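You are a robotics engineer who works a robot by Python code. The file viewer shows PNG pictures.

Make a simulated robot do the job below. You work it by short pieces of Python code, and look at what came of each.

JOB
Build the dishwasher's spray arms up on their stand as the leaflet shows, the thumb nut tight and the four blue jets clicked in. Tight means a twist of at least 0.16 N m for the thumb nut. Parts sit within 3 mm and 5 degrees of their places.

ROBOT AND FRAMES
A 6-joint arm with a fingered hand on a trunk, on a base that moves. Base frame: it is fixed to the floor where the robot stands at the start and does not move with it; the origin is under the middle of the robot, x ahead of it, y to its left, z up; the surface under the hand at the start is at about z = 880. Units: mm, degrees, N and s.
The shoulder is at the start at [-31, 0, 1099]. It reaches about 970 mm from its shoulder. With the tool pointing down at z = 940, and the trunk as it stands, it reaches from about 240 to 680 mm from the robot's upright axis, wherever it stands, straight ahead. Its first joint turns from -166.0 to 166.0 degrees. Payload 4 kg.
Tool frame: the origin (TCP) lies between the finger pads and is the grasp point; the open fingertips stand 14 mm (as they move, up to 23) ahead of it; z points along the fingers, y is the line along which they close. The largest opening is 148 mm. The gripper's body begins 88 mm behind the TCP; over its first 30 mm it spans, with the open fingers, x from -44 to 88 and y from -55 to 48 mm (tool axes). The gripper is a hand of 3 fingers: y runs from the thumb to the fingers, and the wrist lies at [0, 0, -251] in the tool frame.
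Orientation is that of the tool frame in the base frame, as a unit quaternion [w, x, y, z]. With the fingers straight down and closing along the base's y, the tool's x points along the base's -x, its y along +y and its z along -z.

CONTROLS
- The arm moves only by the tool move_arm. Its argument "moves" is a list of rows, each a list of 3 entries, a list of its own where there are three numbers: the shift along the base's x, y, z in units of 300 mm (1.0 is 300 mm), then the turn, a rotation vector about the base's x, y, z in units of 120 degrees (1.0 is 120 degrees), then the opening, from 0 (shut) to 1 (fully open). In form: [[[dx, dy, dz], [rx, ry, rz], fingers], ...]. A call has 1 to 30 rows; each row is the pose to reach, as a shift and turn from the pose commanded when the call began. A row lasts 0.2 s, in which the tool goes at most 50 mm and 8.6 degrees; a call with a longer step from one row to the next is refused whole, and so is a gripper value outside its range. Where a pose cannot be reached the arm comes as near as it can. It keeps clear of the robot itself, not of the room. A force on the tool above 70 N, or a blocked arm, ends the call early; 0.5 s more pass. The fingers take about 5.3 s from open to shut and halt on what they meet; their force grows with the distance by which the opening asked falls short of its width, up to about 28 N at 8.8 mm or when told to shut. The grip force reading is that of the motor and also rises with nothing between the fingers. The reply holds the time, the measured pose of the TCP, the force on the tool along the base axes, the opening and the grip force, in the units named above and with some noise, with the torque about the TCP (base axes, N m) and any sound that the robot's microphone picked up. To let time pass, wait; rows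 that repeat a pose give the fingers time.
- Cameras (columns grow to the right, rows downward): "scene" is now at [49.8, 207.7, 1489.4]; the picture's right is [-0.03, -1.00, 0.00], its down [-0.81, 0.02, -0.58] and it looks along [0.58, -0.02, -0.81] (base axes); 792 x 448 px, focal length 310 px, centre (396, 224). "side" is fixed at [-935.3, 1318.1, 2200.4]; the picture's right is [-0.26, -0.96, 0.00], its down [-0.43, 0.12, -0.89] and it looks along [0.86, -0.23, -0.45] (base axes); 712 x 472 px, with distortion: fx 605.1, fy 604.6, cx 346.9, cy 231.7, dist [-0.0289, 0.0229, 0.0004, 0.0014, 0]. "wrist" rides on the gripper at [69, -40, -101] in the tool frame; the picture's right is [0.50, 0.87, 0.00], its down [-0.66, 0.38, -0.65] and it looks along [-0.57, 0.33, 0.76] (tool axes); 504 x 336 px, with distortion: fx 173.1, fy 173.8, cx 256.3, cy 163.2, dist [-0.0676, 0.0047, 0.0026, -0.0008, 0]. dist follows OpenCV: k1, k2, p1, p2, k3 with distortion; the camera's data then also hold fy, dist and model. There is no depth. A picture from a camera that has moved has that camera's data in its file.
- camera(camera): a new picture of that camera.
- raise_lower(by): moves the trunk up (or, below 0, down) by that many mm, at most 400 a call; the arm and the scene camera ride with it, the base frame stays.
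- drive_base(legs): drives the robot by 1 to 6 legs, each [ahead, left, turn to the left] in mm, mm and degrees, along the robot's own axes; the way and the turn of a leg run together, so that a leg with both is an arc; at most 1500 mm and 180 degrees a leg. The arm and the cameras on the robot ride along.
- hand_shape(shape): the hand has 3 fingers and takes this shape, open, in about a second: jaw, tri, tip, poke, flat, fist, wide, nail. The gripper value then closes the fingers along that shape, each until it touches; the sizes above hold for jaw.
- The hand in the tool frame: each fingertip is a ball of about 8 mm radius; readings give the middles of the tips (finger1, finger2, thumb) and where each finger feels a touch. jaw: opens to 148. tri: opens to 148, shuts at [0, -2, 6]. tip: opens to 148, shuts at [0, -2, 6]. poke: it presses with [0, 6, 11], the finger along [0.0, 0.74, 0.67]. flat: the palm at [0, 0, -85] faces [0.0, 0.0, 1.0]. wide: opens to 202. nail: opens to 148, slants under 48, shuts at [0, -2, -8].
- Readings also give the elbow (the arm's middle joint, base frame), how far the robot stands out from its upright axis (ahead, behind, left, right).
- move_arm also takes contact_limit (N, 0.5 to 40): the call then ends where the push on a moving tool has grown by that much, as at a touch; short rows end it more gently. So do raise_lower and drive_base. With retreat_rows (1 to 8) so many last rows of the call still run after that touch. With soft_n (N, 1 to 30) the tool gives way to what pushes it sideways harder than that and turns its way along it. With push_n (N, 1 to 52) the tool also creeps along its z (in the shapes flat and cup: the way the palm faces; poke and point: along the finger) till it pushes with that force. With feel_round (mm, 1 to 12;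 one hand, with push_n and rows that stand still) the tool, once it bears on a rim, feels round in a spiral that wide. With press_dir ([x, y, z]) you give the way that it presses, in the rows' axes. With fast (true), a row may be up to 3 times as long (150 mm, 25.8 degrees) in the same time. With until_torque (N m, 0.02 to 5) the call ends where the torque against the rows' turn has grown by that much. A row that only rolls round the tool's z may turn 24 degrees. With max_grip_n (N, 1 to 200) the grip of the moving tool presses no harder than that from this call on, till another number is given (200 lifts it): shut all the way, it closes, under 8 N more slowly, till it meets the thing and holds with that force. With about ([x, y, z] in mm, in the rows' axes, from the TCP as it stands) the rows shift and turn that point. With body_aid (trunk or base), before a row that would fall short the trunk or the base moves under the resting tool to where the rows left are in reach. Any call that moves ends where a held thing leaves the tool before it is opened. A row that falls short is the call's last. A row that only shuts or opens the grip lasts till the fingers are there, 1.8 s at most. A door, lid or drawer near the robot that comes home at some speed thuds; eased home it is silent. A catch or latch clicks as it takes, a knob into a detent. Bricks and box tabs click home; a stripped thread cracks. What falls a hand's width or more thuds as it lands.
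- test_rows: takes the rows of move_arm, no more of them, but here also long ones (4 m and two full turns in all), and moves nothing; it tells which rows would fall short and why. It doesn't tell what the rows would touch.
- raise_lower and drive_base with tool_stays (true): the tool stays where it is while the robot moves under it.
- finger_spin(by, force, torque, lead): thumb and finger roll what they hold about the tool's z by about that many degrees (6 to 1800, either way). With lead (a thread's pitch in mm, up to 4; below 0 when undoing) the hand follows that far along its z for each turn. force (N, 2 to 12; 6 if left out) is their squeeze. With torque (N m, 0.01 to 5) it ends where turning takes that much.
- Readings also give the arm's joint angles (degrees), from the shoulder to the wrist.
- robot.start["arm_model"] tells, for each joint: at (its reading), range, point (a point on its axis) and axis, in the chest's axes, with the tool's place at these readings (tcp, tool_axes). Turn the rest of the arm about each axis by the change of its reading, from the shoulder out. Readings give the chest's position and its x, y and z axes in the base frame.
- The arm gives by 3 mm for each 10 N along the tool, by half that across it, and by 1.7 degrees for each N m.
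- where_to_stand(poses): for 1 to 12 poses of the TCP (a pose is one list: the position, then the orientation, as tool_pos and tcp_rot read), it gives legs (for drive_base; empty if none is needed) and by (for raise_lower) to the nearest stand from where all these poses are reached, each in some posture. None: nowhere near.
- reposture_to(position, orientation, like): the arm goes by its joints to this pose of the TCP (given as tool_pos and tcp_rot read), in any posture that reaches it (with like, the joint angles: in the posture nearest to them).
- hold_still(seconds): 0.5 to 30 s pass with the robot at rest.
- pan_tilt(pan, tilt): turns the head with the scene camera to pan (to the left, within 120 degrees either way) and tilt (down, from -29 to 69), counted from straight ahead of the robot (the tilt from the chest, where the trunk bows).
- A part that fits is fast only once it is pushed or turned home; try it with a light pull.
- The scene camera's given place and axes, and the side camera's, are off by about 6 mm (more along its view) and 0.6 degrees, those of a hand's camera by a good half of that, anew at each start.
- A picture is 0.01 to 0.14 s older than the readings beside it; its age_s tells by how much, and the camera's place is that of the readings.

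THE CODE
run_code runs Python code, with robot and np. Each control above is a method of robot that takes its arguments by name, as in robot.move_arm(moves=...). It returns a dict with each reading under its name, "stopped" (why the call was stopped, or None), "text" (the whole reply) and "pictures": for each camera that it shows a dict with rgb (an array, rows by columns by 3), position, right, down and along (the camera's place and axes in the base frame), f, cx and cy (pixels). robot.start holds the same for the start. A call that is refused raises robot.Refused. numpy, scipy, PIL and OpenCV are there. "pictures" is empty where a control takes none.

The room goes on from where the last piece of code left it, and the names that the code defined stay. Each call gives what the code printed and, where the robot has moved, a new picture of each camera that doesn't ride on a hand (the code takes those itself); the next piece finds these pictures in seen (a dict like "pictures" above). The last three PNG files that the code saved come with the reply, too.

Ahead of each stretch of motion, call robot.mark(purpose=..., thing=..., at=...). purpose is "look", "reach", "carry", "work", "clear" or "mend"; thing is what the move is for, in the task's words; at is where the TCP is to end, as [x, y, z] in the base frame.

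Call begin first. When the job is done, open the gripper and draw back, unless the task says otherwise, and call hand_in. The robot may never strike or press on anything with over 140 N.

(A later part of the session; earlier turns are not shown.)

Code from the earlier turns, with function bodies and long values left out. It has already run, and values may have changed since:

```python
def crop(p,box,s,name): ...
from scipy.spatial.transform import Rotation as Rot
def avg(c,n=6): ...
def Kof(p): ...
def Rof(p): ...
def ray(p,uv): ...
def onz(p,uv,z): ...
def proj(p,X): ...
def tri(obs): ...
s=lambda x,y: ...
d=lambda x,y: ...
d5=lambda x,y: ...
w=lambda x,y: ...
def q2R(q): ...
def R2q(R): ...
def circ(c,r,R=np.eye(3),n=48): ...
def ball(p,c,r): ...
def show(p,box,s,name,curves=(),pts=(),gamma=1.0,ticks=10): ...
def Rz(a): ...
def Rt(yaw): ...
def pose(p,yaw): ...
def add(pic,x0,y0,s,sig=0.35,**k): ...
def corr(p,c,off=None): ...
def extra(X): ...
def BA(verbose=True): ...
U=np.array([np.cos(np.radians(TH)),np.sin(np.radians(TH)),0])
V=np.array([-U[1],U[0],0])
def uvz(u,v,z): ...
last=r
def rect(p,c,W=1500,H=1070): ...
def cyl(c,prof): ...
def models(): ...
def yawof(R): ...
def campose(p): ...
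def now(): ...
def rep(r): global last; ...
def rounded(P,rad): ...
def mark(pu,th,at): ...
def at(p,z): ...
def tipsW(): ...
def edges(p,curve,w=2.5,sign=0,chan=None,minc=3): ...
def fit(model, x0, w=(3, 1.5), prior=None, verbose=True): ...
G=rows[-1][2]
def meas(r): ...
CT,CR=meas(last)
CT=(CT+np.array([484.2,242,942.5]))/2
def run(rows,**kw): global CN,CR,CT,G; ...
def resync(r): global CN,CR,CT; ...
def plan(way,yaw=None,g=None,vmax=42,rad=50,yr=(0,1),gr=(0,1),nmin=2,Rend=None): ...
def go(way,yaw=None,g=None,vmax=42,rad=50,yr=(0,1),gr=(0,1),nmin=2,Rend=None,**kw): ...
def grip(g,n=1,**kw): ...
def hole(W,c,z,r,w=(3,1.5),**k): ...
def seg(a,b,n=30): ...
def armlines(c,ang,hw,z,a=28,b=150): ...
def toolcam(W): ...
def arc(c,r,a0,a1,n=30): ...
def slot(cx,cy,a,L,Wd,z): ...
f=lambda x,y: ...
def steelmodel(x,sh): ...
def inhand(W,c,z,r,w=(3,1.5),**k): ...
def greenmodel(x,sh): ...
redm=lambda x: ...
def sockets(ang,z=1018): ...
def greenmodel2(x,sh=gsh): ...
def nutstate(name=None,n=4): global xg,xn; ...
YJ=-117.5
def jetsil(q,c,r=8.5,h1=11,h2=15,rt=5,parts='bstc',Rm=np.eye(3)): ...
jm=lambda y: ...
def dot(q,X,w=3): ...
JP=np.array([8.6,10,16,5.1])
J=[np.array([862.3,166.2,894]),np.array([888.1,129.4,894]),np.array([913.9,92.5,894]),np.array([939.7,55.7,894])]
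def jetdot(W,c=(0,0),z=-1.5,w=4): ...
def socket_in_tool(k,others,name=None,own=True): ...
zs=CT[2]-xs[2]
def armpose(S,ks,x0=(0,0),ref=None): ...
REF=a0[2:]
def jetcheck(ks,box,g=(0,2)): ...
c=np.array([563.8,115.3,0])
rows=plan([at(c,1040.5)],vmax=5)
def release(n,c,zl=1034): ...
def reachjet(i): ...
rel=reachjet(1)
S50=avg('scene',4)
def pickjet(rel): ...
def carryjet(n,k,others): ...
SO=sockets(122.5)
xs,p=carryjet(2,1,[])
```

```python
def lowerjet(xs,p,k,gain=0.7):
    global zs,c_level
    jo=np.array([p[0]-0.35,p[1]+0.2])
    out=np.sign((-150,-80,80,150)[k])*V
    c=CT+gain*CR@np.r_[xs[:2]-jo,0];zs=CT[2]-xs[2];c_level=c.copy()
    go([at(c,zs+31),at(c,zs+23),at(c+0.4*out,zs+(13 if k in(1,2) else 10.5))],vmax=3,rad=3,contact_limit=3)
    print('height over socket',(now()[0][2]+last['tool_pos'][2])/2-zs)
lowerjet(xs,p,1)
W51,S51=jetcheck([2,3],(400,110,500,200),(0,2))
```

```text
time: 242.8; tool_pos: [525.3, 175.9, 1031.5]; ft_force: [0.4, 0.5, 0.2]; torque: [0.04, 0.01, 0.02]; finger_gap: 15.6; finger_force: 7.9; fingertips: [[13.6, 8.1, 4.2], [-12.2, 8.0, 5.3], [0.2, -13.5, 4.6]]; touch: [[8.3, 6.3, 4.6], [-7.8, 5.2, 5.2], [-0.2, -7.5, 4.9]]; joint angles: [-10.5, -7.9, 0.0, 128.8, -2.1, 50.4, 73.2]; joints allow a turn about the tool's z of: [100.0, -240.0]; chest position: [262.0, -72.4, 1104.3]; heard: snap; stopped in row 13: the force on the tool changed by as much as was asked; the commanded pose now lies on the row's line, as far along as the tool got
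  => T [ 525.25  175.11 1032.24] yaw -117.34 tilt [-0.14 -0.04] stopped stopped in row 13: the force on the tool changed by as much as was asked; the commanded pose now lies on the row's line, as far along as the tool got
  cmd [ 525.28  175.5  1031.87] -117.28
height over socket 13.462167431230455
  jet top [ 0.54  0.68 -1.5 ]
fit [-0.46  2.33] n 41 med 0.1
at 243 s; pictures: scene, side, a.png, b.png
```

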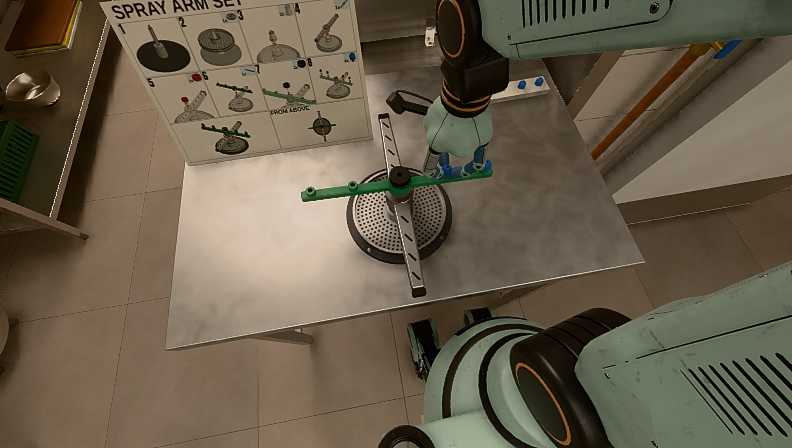

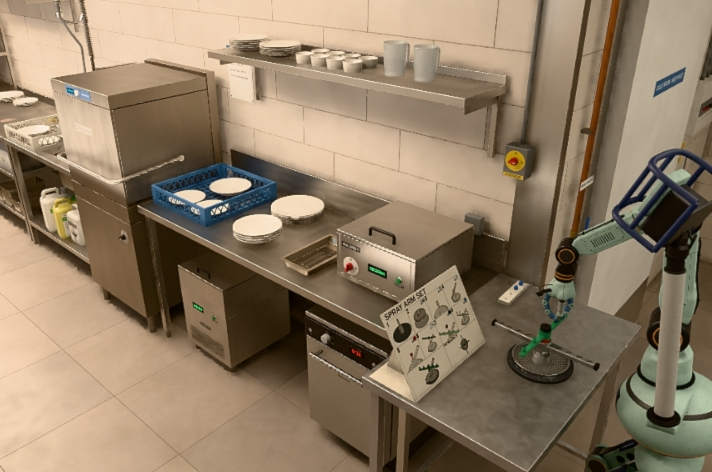

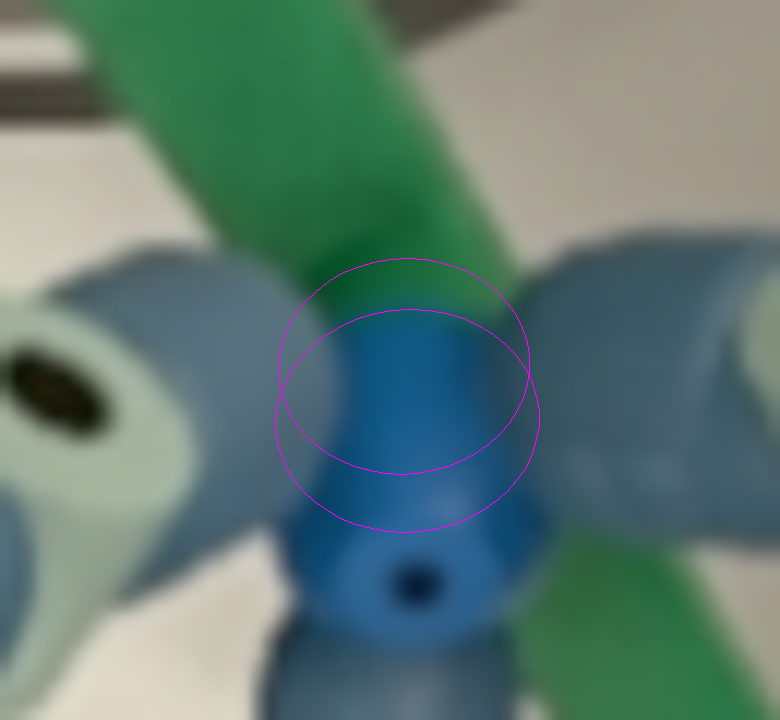

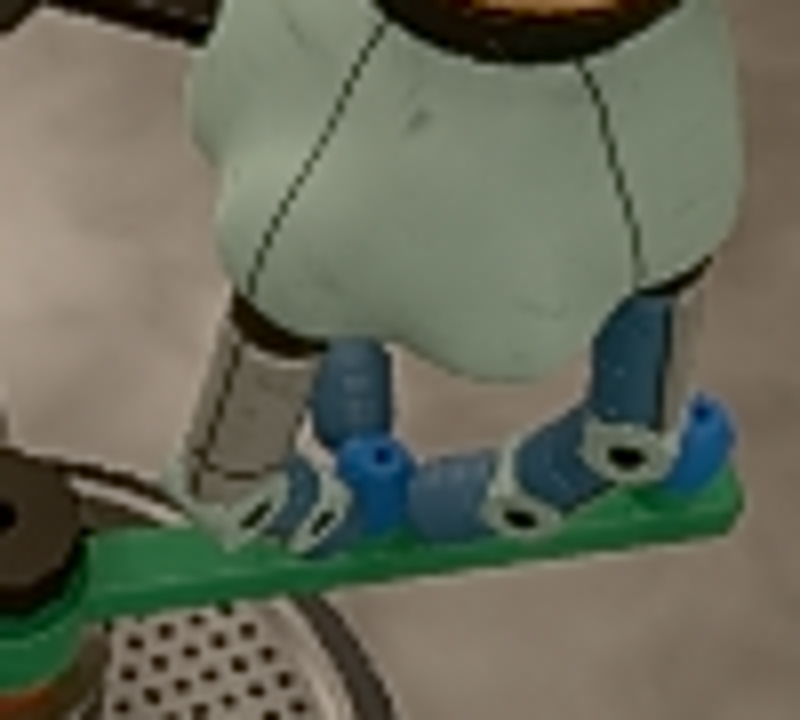

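```python
def presspull(n,k,down=2.5):
    zt=zs+15.5+(5 if k in(1,2) else 8)
    mark('work','blue jet %d'%n,at(c_level,zt))
    P=([CT-[0,0,down*.6],CT-[0,0,down],CT-[0,0,down]] if down else [])
    a=P[-1] if P else CT
    P+=[a+(at(c_level,zt)-a)*t for t in(.2,.5,.8,1,1,1)]
    run([[list((p-CT)/300),[0,0,0],G] for p in P])
presspull(2,1)
W52,S52=jetcheck([2,3],(400,110,500,200),(0,-2))
```

```text
time: 244.8; tool_pos: [525.0, 175.2, 1036.6]; ft_force: [-3.3, 5.0, -2.8]; mean force: [-2.79, 4.56, -2.8]; torque: [0.02, 0.06, 0.02]; finger_gap: 15.2; finger_force: 8.1; fingertips: [[13.2, 7.0, 5.1], [-13.3, 7.6, 5.2], [-0.3, -14.5, 6.3]]; touch: [[7.7, 5.2, 5.1], [-6.9, 4.4, 4.5], [0.3, -8.7, 6.3]]; joint angles: [-10.5, -8.6, 0.0, 128.4, -1.9, 51.6, 73.0]; joints allow a turn about the tool's z of: [100.0, -240.0]; chest position: [260.3, -71.4, 1103.8]
  => T [ 524.87  174.86 1037.3 ] yaw -117.35 tilt [-0.18 -0.01] stopped None
  cmd [ 525.67  174.49 1038.35] -117.29
  jet top [ 1.72 -1.19 -1.5 ]
fit [-0.84 -1.22] n 41 med 0.2
at 245 s; pictures: scene, side, a.png, b.png
```

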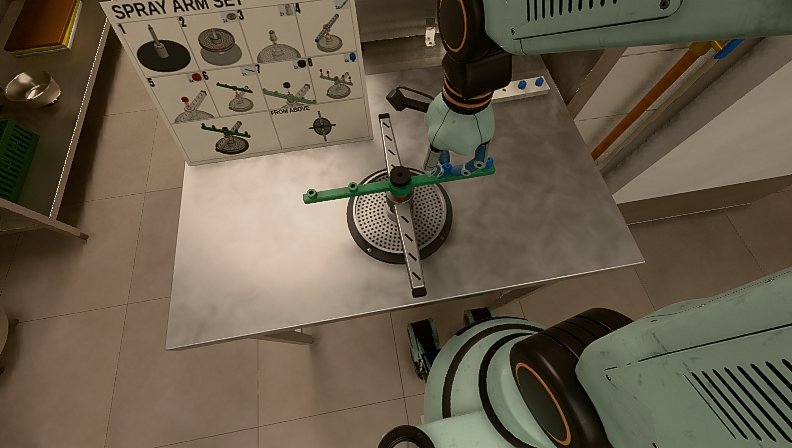

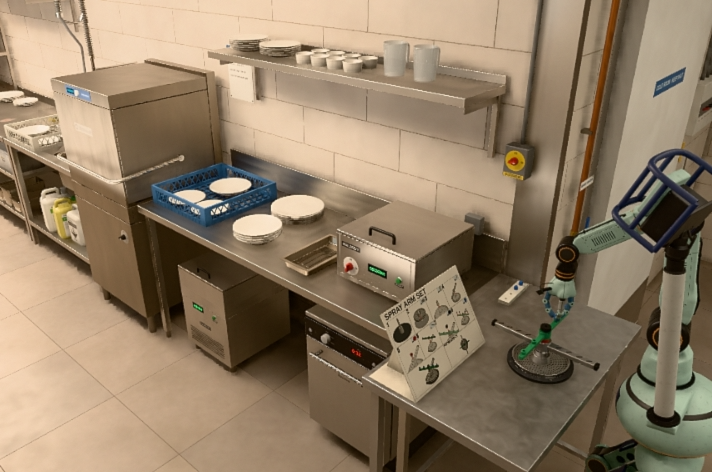

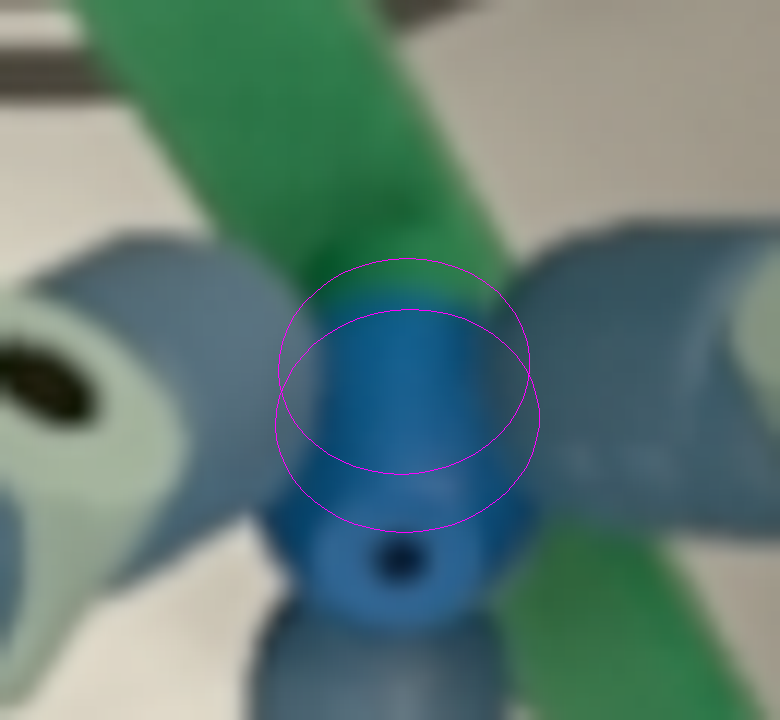

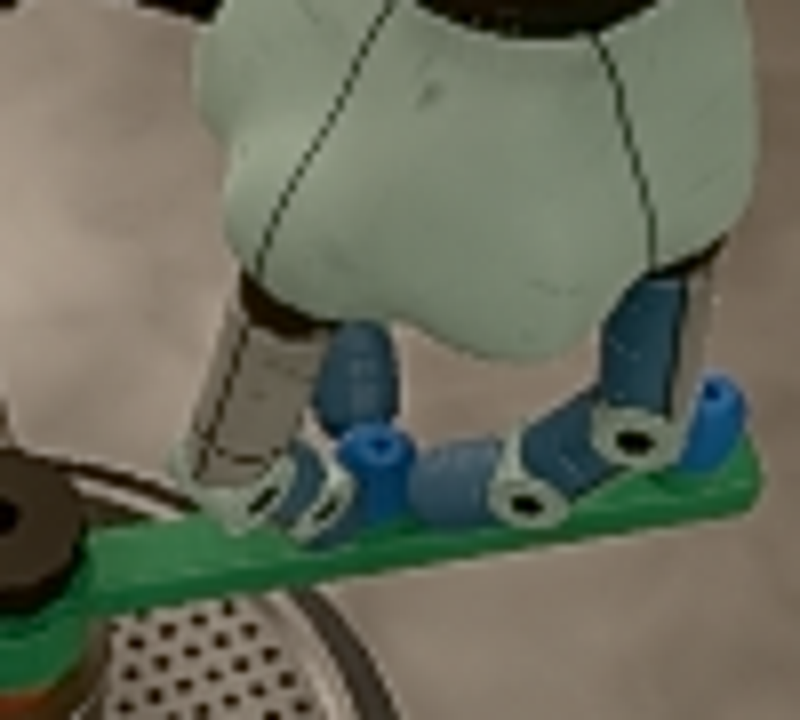

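```python
release(2,CT+1.0*V+0.6*U)
rel=reachjet(2)
S53=avg('scene',4);a=armpose(S53,[2,3],ref=REF)
show(corr(S53,'scene'),(290,140,510,230),7,'b.png',sum([cyl(c,[(8.6,1018),(5,1034)]) for c in SO[:2]],[])+[circ(c,4) for c in SO[2:]],gamma=0.8)
```

```text
time: 245.9; tool_pos: [527.2, 175.0, 1035.7]; ft_force: [-0.2, -0.4, -0.1]; torque: [0.0, 0.0, -0.02]; finger_gap: 30.9; finger_force: 0.1; fingertips: [[20.7, 11.5, 6.4], [-18.2, 10.3, 5.9], [-0.1, -22.9, 5.8]]; joint angles: [-10.5, -8.2, 0.0, 128.4, -2.1, 51.2, 73.2]; joints allow a turn about the tool's z of: [100.0, -240.0]; chest position: [260.8, -71.2, 1104.3]
  => T [ 526.74  172.88 1035.35] yaw -117.32 tilt [-0.06 -0.11] stopped None
  cmd [ 526.08  175.08 1034.51] -117.28
time: 249.7; tool_pos: [916.8, 93.3, 941.8]; ft_force: [-1.1, 0.2, -0.3]; torque: [-0.04, 0.02, -0.01]; finger_gap: 30.8; finger_force: 0.0; fingertips: [[20.1, 12.2, 5.9], [-18.2, 10.3, 5.9], [-0.1, -22.9, 5.8]]; joint angles: [21.6, 43.6, 0.0, 62.6, 3.5, 65.7, 38.7]; joints allow a turn about the tool's z of: [130.0, -210.0]; chest position: [260.8, -71.2, 1104.3]
  => T [916.    91.96 940.94] yaw -117.29 tilt [-0.15 -0.18] stopped None
  cmd [914.53  92.53 941.84] -117.44
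fit [914.48  92.02] n 36 med 0.09
rel [-1.53  0.06  0.  ]
fit [-0.    0.33] n 37 med 0.16
at 250 s; pictures: scene, side, a.png, b.png
```

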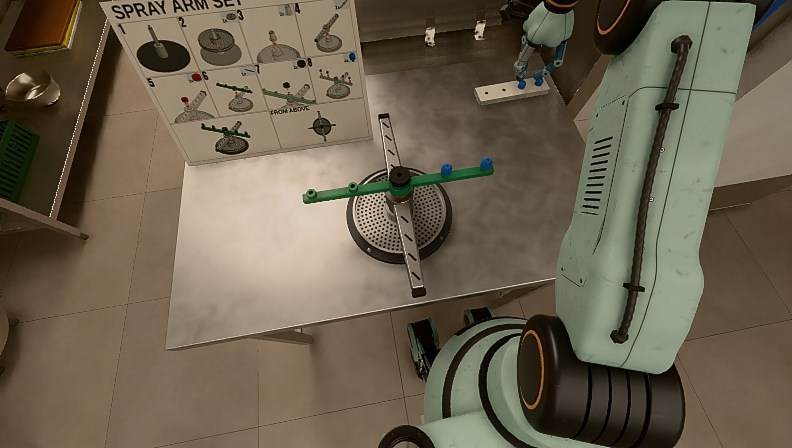

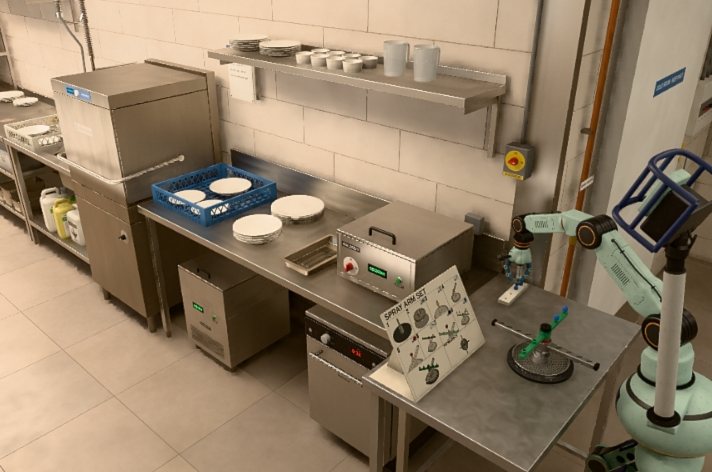

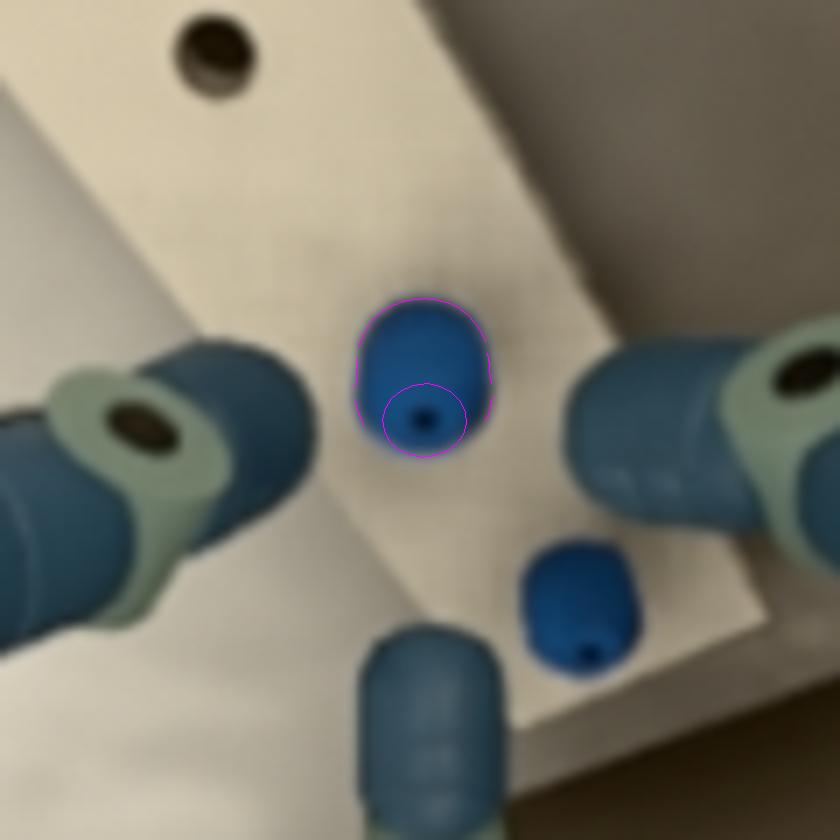

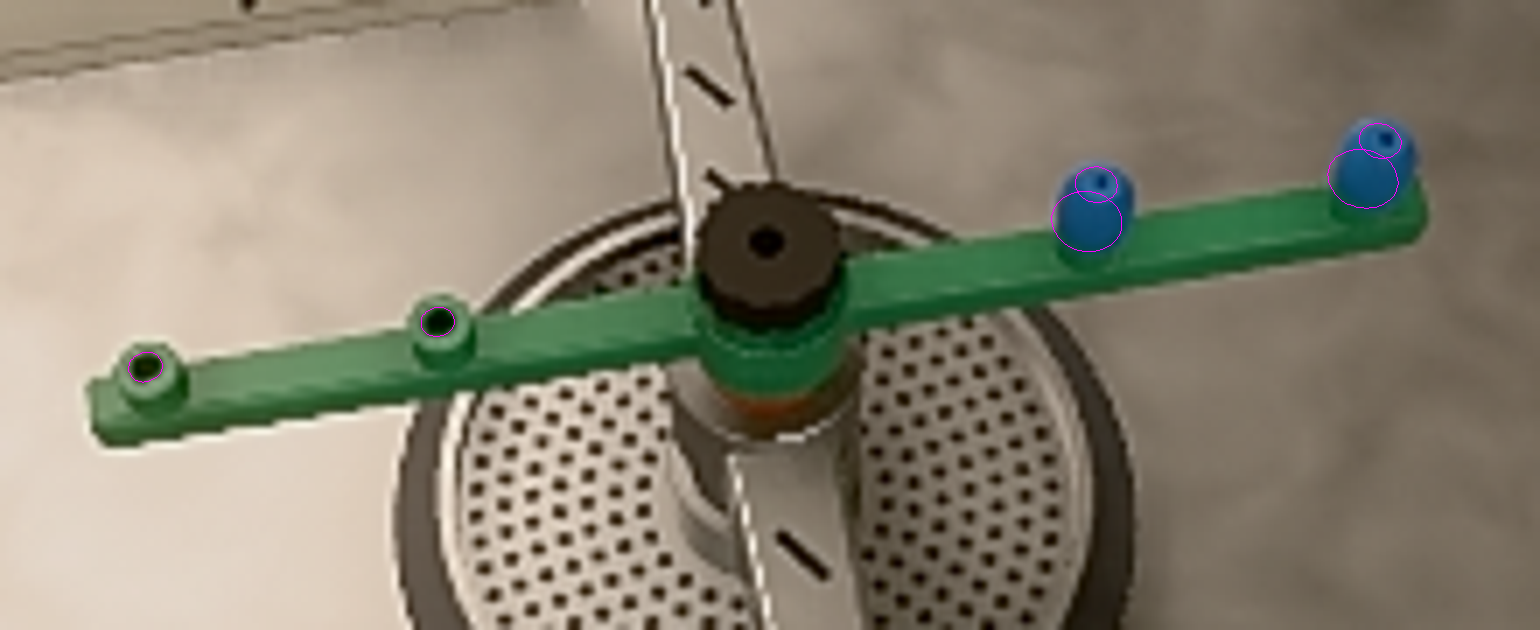

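```python
pickjet(rel*0.85)
xs,p=carryjet(3,2,[3])
```

```text
time: 252.2; tool_pos: [914.4, 94.4, 910.9]; ft_force: [0.4, 0.1, 3.7]; torque: [0.02, -0.01, 0.01]; finger_gap: 28.3; finger_force: 0.0; fingertips: [[18.4, 9.8, 5.0], [-17.4, 9.9, 5.2], [0.3, -21.3, 4.8]]; touch: [[15.9, 9.0, 14.3], [-15.8, 8.8, 14.0], [0.5, -22.9, 15.1]]; joint angles: [21.3, 45.4, 0.0, 64.7, 3.6, 61.7, 39.1]; joints allow a turn about the tool's z of: [130.0, -210.0]; chest position: [260.5, -71.3, 1104.3]
  => T [914.21  93.35 910.25] yaw -117.91 tilt [-0.06 -0.11] stopped None
  cmd [913.43  92.84 908.29] -117.56
  jet top [ 0.85 -0.1  -1.5 ]
time: 253.4; tool_pos: [914.6, 94.3, 911.0]; ft_force: [0.4, -0.7, 5.3]; mean force: [0.19, -0.09, 5.7]; torque: [0.02, -0.04, -0.05]; finger_gap: 14.8; finger_force: 8.1; fingertips: [[12.7, 6.8, 5.7], [-12.8, 7.4, 4.8], [0.3, -13.9, 4.8]]; touch: [[8.1, 4.9, 7.6], [-8.5, 4.7, 6.9], [0.2, -8.7, 5.2]]; joint angles: [21.3, 45.4, 0.0, 64.7, 3.6, 61.6, 39.2]; joints allow a turn about the tool's z of: [130.0, -210.0]; chest position: [260.5, -71.3, 1104.2]
  => T [914.45  93.21 910.48] yaw -117.91 tilt [ 0.02 -0.13] stopped None
  cmd [913.61  92.99 908.42] -117.61
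  jet top [ 0.87 -0.57 -1.5 ]
time: 258.9; tool_pos: [440.0, 310.4, 1057.7]; ft_force: [0.8, 0.0, -0.5]; torque: [0.01, -0.01, 0.01]; finger_gap: 14.5; finger_force: 8.1; fingertips: [[12.7, 6.8, 5.7], [-12.7, 8.5, 5.0], [0.3, -13.9, 4.8]]; touch: [[8.8, 5.3, 5.0], [-7.8, 4.3, 5.7], [-0.6, -7.6, 5.1]]; joint angles: [-35.8, 0.3, 0.0, 115.5, -6.1, 57.2, 100.8]; joints allow a turn about the tool's z of: [70.0, -270.0]; chest position: [260.8, -71.2, 1104.3]
  => T [ 438.68  308.72 1057.95] yaw -117.88 tilt [-0.15 -0.18] stopped None
  cmd [ 440.51  309.41 1057.97] -117.55
fit [-0.12 -0.67 39.4  -0.17] n 46 med 0.11
  expected [ 1.23  1.49 39.87]
  jet top [ 0.87 -0.3  -1.5 ]
at 259 s; pictures: scene, side, a.png, b.png
```

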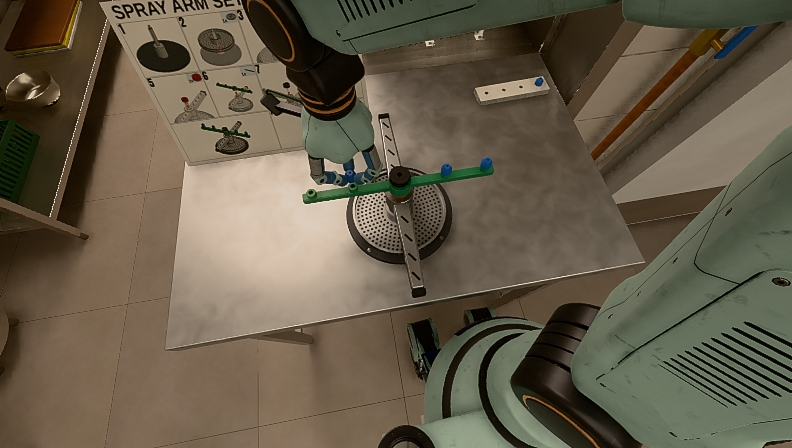

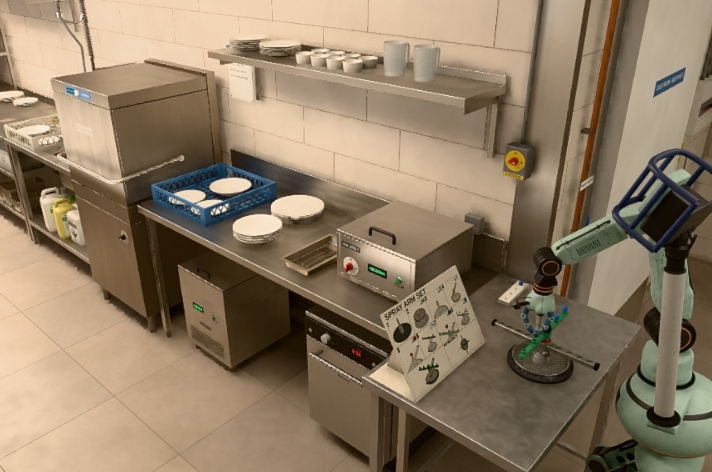

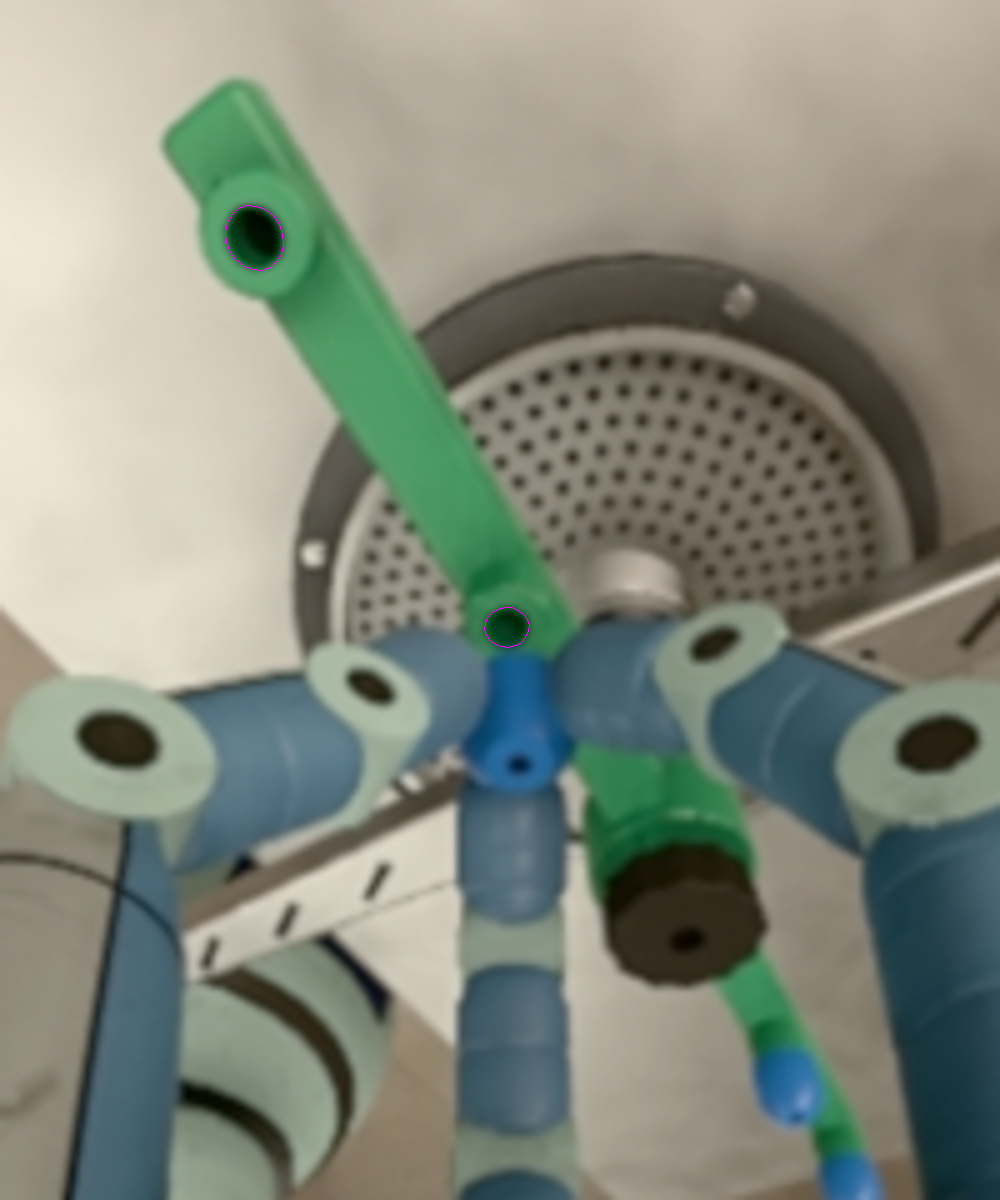

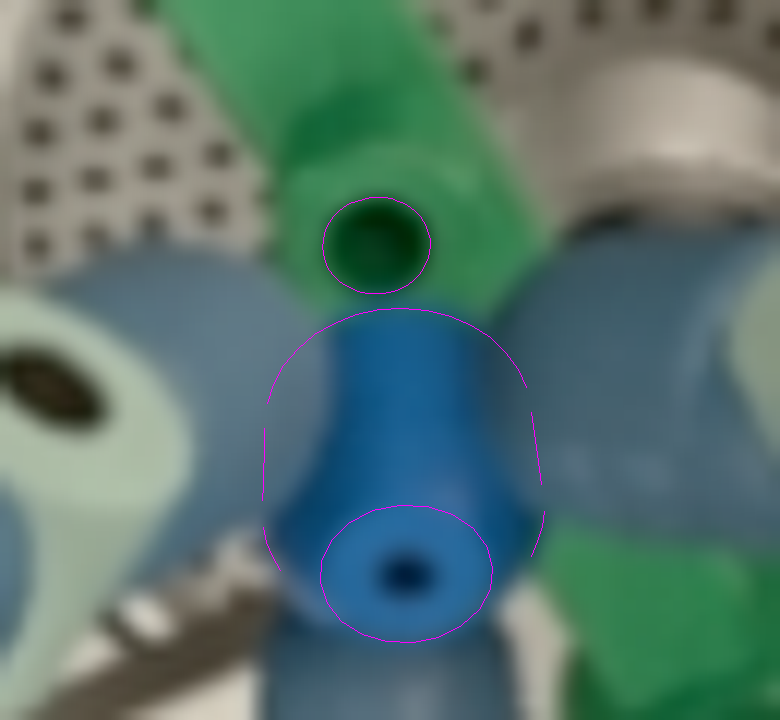

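```python
lowerjet(xs,p,2)
W54,S54=jetcheck([3],(295,130,415,220),(0,-2))
```

```text
time: 261.4; tool_pos: [439.4, 309.2, 1040.5]; ft_force: [0.5, 0.6, 1.7]; torque: [0.02, -0.03, 0.0]; finger_gap: 14.5; finger_force: 7.8; fingertips: [[12.7, 6.8, 5.7], [-12.7, 8.5, 5.0], [0.3, -13.9, 4.8]]; touch: [[8.3, 4.7, 4.9], [-8.1, 4.9, 5.1], [-0.1, -8.5, 5.0]]; joint angles: [-35.8, 1.5, 0.0, 117.3, -6.3, 54.3, 101.1]; joints allow a turn about the tool's z of: [70.0, -270.0]; chest position: [260.7, -71.2, 1104.3]; stopped in row 10: the force on the tool changed by as much as was asked; the commanded pose now lies on the row's line, as far along as the tool got
  => T [ 438.89  308.22 1040.08] yaw -117.86 tilt [-0.22 -0.07] stopped stopped in row 10: the force on the tool changed by as much as was asked; the commanded pose now lies on the row's line, as far along as the tool got
  cmd [ 439.15  308.71 1040.29] -117.80
height over socket 21.72609225964925
  jet top [ 0.91 -0.21 -1.5 ]
fit [ 0.16 -0.82] n 20 med 0.59
at 261 s; pictures: scene, side, a.png, b.png
```

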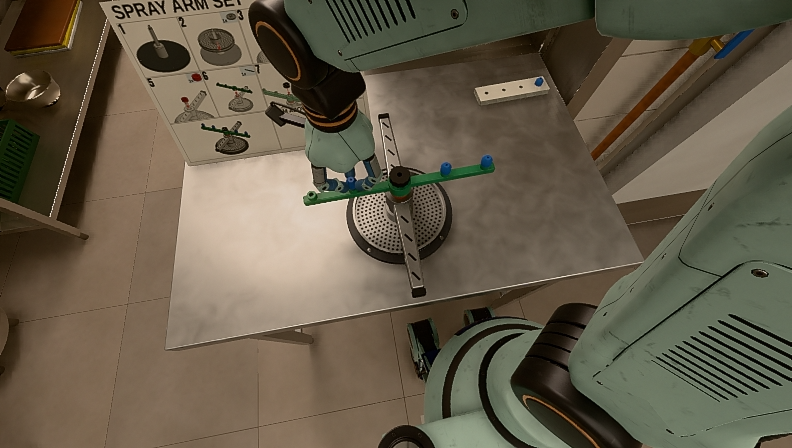

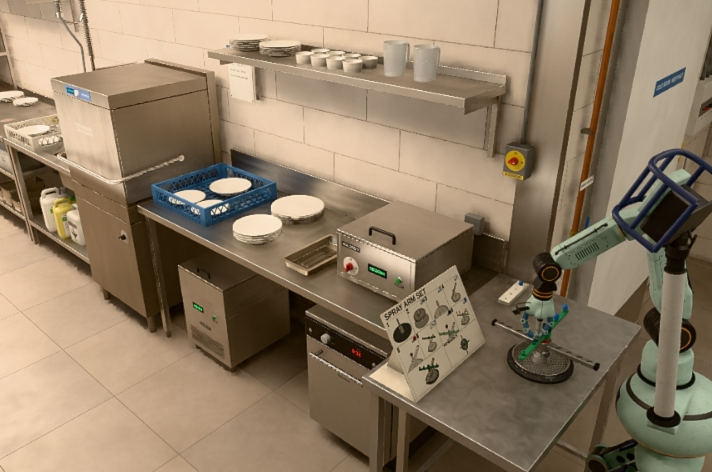

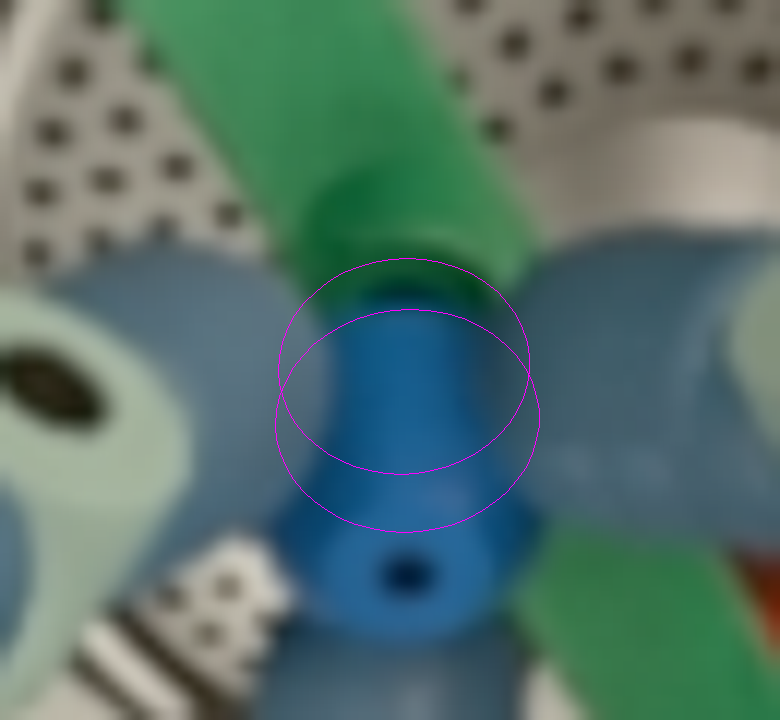

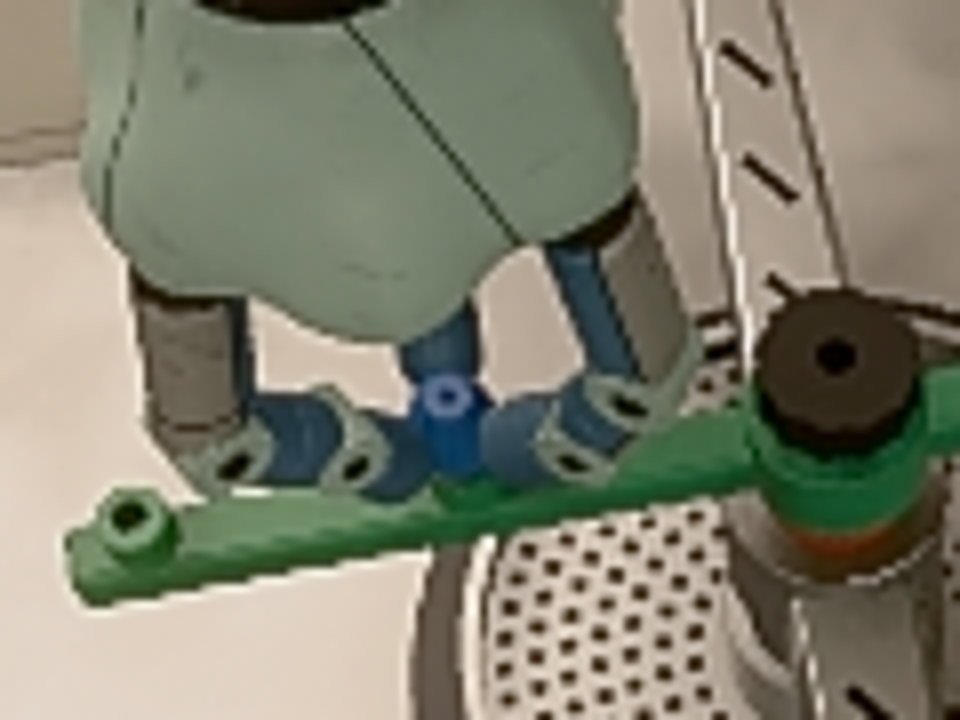

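```python
q=toolcam(W54);T,R=campose(W54);Rm=Rot.from_matrix([R,CR]).mean().as_matrix()
for dz in (3,4.5,6):
    s0=(SO[3]-[0,0,dz-0.5]-CT)@Rm
    x=fit(lambda x:[(q,circ([x[0],x[1],s0[2]],x[2],n=24),{})],[s0[0],s0[1],3.96],w=(5,3,1.2),verbose=False)
    own=np.r_[x[:2],s0[2]]+(SO[2]-SO[3]+[0,0,dz*70/150])@Rm;print(dz,x,own)
show(q,(230,105,295,165),14,'a.png',[circ([0.5,0,24.3],7.8),circ([0.5,0,24.3],3.9)],gamma=0.7)
qs=corr(S54,'scene');show(qs,(335,170,375,205),24,'b.png',gamma=0.6)
```

```text
3 [ 36.65 -60.51   3.79] [ 2.    0.31 23.38]
4.5 [ 36.34 -60.74   3.84] [ 1.68  0.08 24.18]
6 [ 36.02 -60.97   3.89] [ 1.36 -0.15 24.98]
at 261 s; pictures: a.png, b.png
```

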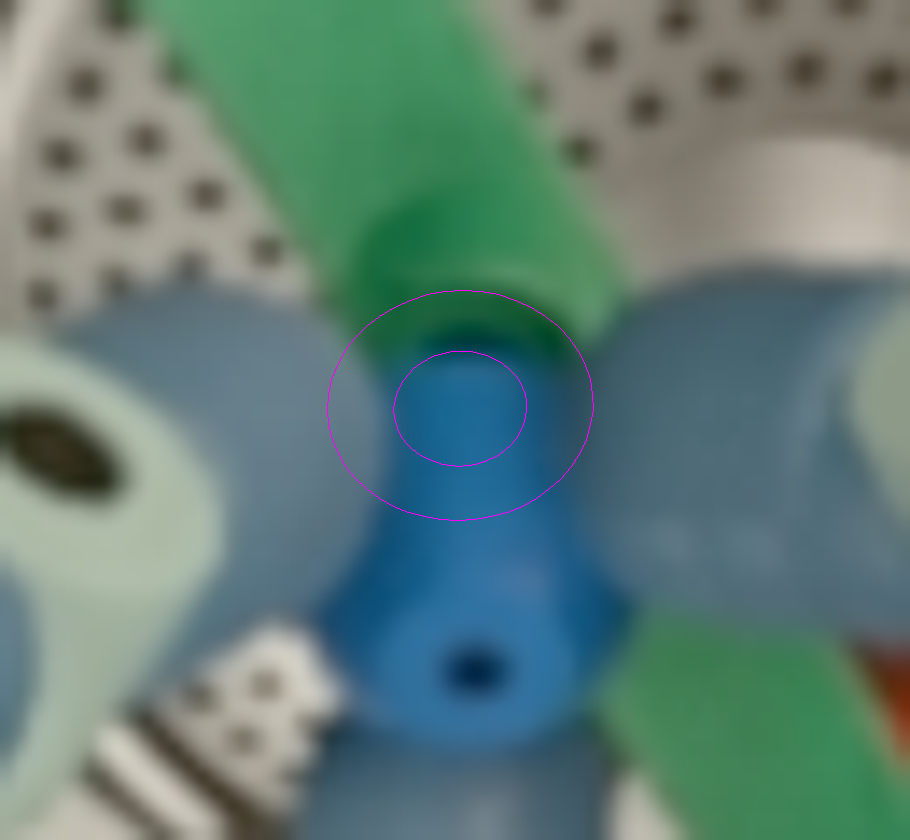

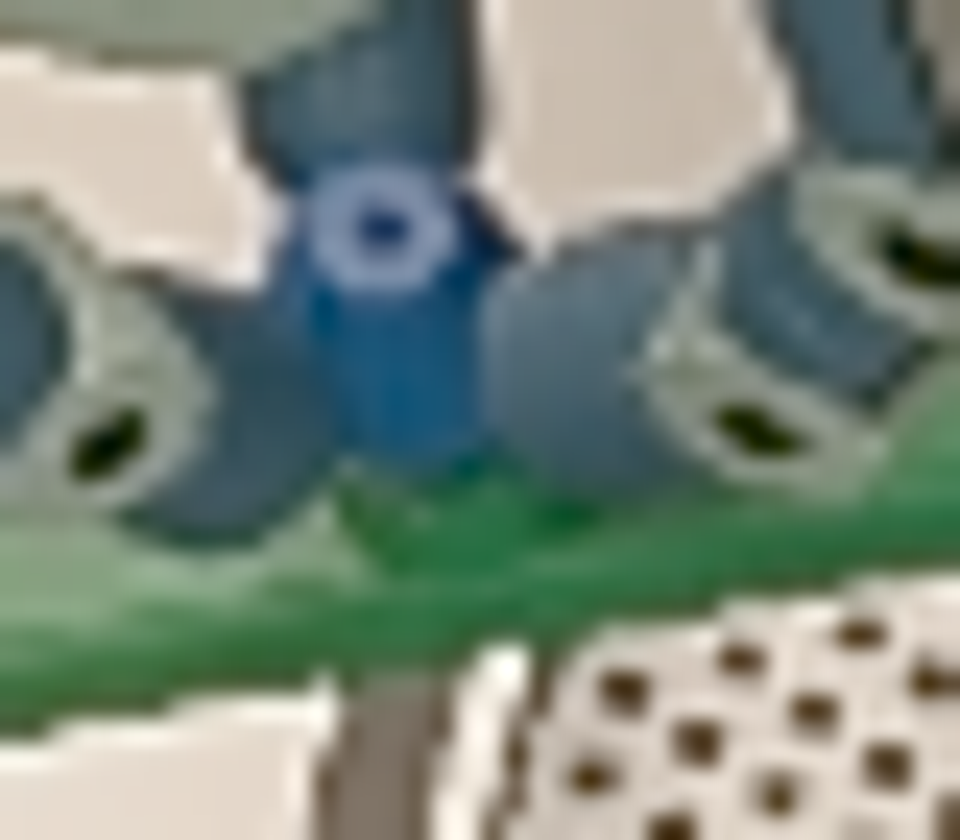

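```python
mark('mend','blue jet 3',at(CT,1031))
c=CT+CR@np.array([0.85,0.15,0]);c_level=c.copy()
P=[at(CT,zs+25),at(c,zs+26.5),at(c,zs+25.5)]+[at(c+0.4*V*min(1,i/3),zs+23.5-2.1*i) for i in range(6)]
run([[list((p_-CT)/300),[0,0,0],G] for p_ in P],contact_limit=4)
print('height over socket',(now()[0][2]+last['tool_pos'][2])/2-zs)
W55,S55=jetcheck([3],(295,130,415,220),(0,-2))
```

```text
time: 263.4; tool_pos: [439.9, 308.8, 1040.4]; ft_force: [-0.5, 0.3, -0.3]; torque: [0.02, 0.02, -0.01]; finger_gap: 14.5; finger_force: 8.5; fingertips: [[12.7, 6.8, 5.7], [-12.7, 8.5, 5.0], [0.3, -13.9, 4.8]]; touch: [[7.8, 4.8, 5.5], [-8.2, 5.8, 4.7], [1.6, -8.2, 5.5]]; joint angles: [-35.6, 1.6, 0.0, 117.3, -6.3, 54.1, 100.9]; joints allow a turn about the tool's z of: [70.0, -270.0]; chest position: [260.7, -71.1, 1104.3]; stopped in row 7: the force on the tool changed by as much as was asked; the commanded pose now lies on the row's line, as far along as the tool got
  => T [ 440.07  308.18 1041.22] yaw -117.78 tilt [-0.12 -0.09] stopped stopped in row 7: the force on the tool changed by as much as was asked; the commanded pose now lies on the row's line, as far along as the tool got
  cmd [ 439.99  308.49 1040.81] -117.76
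height over socket 22.24528135531591
  jet top [ 0.86 -0.18 -1.5 ]
fit [ 0.93 -2.18] n 12 med 0.23
at 263 s; pictures: scene, side, a.png, b.png
```

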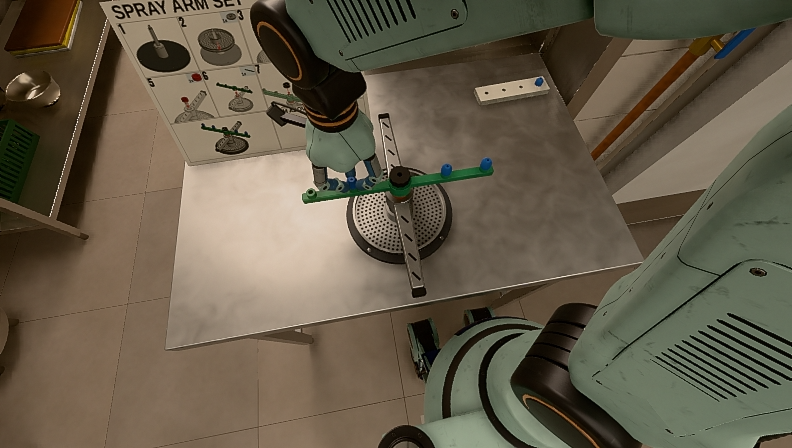

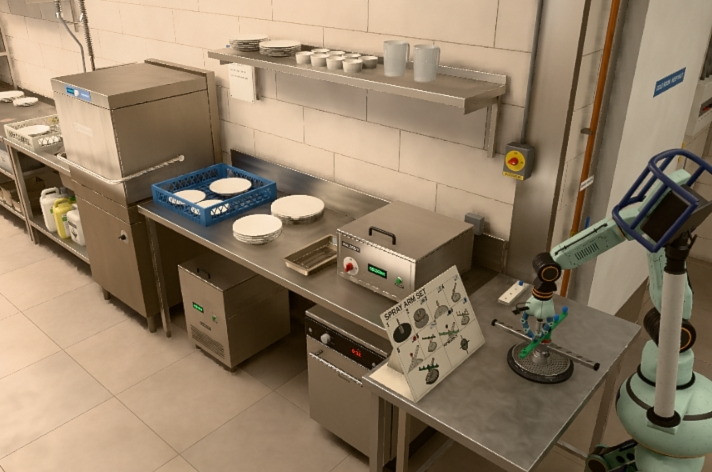

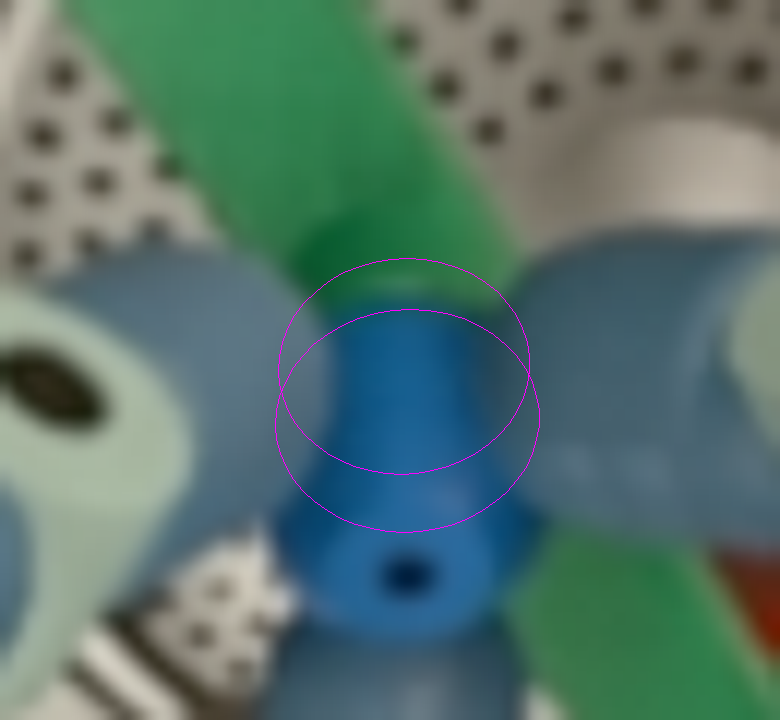

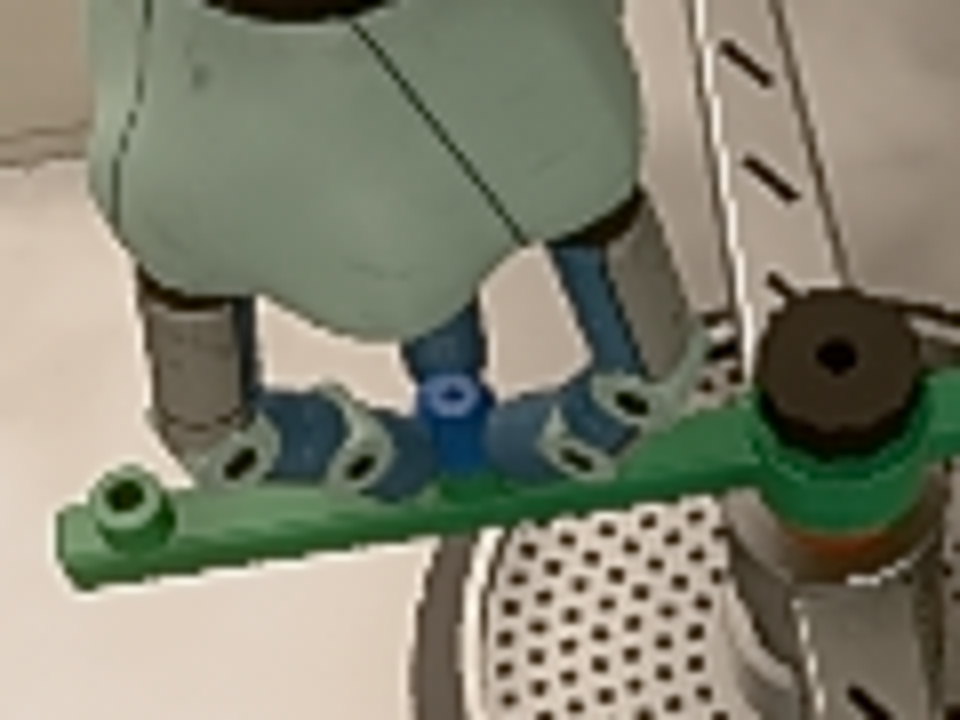

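```python
mark('work','blue jet 3',at(CT,1030))
c_level=CT.copy()
go([at(CT+0.5*V,zs+10.5)],vmax=2.5,contact_limit=7)
print('height over socket',(now()[0][2]+last['tool_pos'][2])/2-zs)
W56,S56=jetcheck([],(295,130,415,220))
```

```text
time: 265.3; tool_pos: [439.6, 311.3, 1031.1]; ft_force: [-1.8, 2.8, 3.0]; torque: [0.05, 0.0, -0.02]; finger_gap: 15.4; finger_force: 8.3; fingertips: [[12.7, 6.8, 5.7], [-12.1, 6.8, 4.6], [-0.3, -14.3, 5.5]]; touch: [[7.6, 3.5, 4.5], [-6.7, 4.0, 5.3], [1.0, -8.6, 5.0]]; joint angles: [-35.5, 2.3, 0.0, 117.9, -6.4, 52.8, 101.1]; joints allow a turn about the tool's z of: [70.0, -270.0]; chest position: [260.5, -71.0, 1104.3]; heard: snap; stopped in row 7: the force on the tool changed by as much as was asked; the commanded pose now lies on the row's line, as far along as the tool got
  => T [ 438.75  309.36 1031.64] yaw -117.88 tilt [-0.11 -0.1 ] stopped stopped in row 7: the force on the tool changed by as much as was asked; the commanded pose now lies on the row's line, as far along as the tool got
  cmd [ 439.44  309.91 1030.47] -117.81
height over socket 12.804102362492586
  jet top [ 1.08 -1.35 -1.5 ]
at 265 s; pictures: scene, side, a.png, b.png
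```

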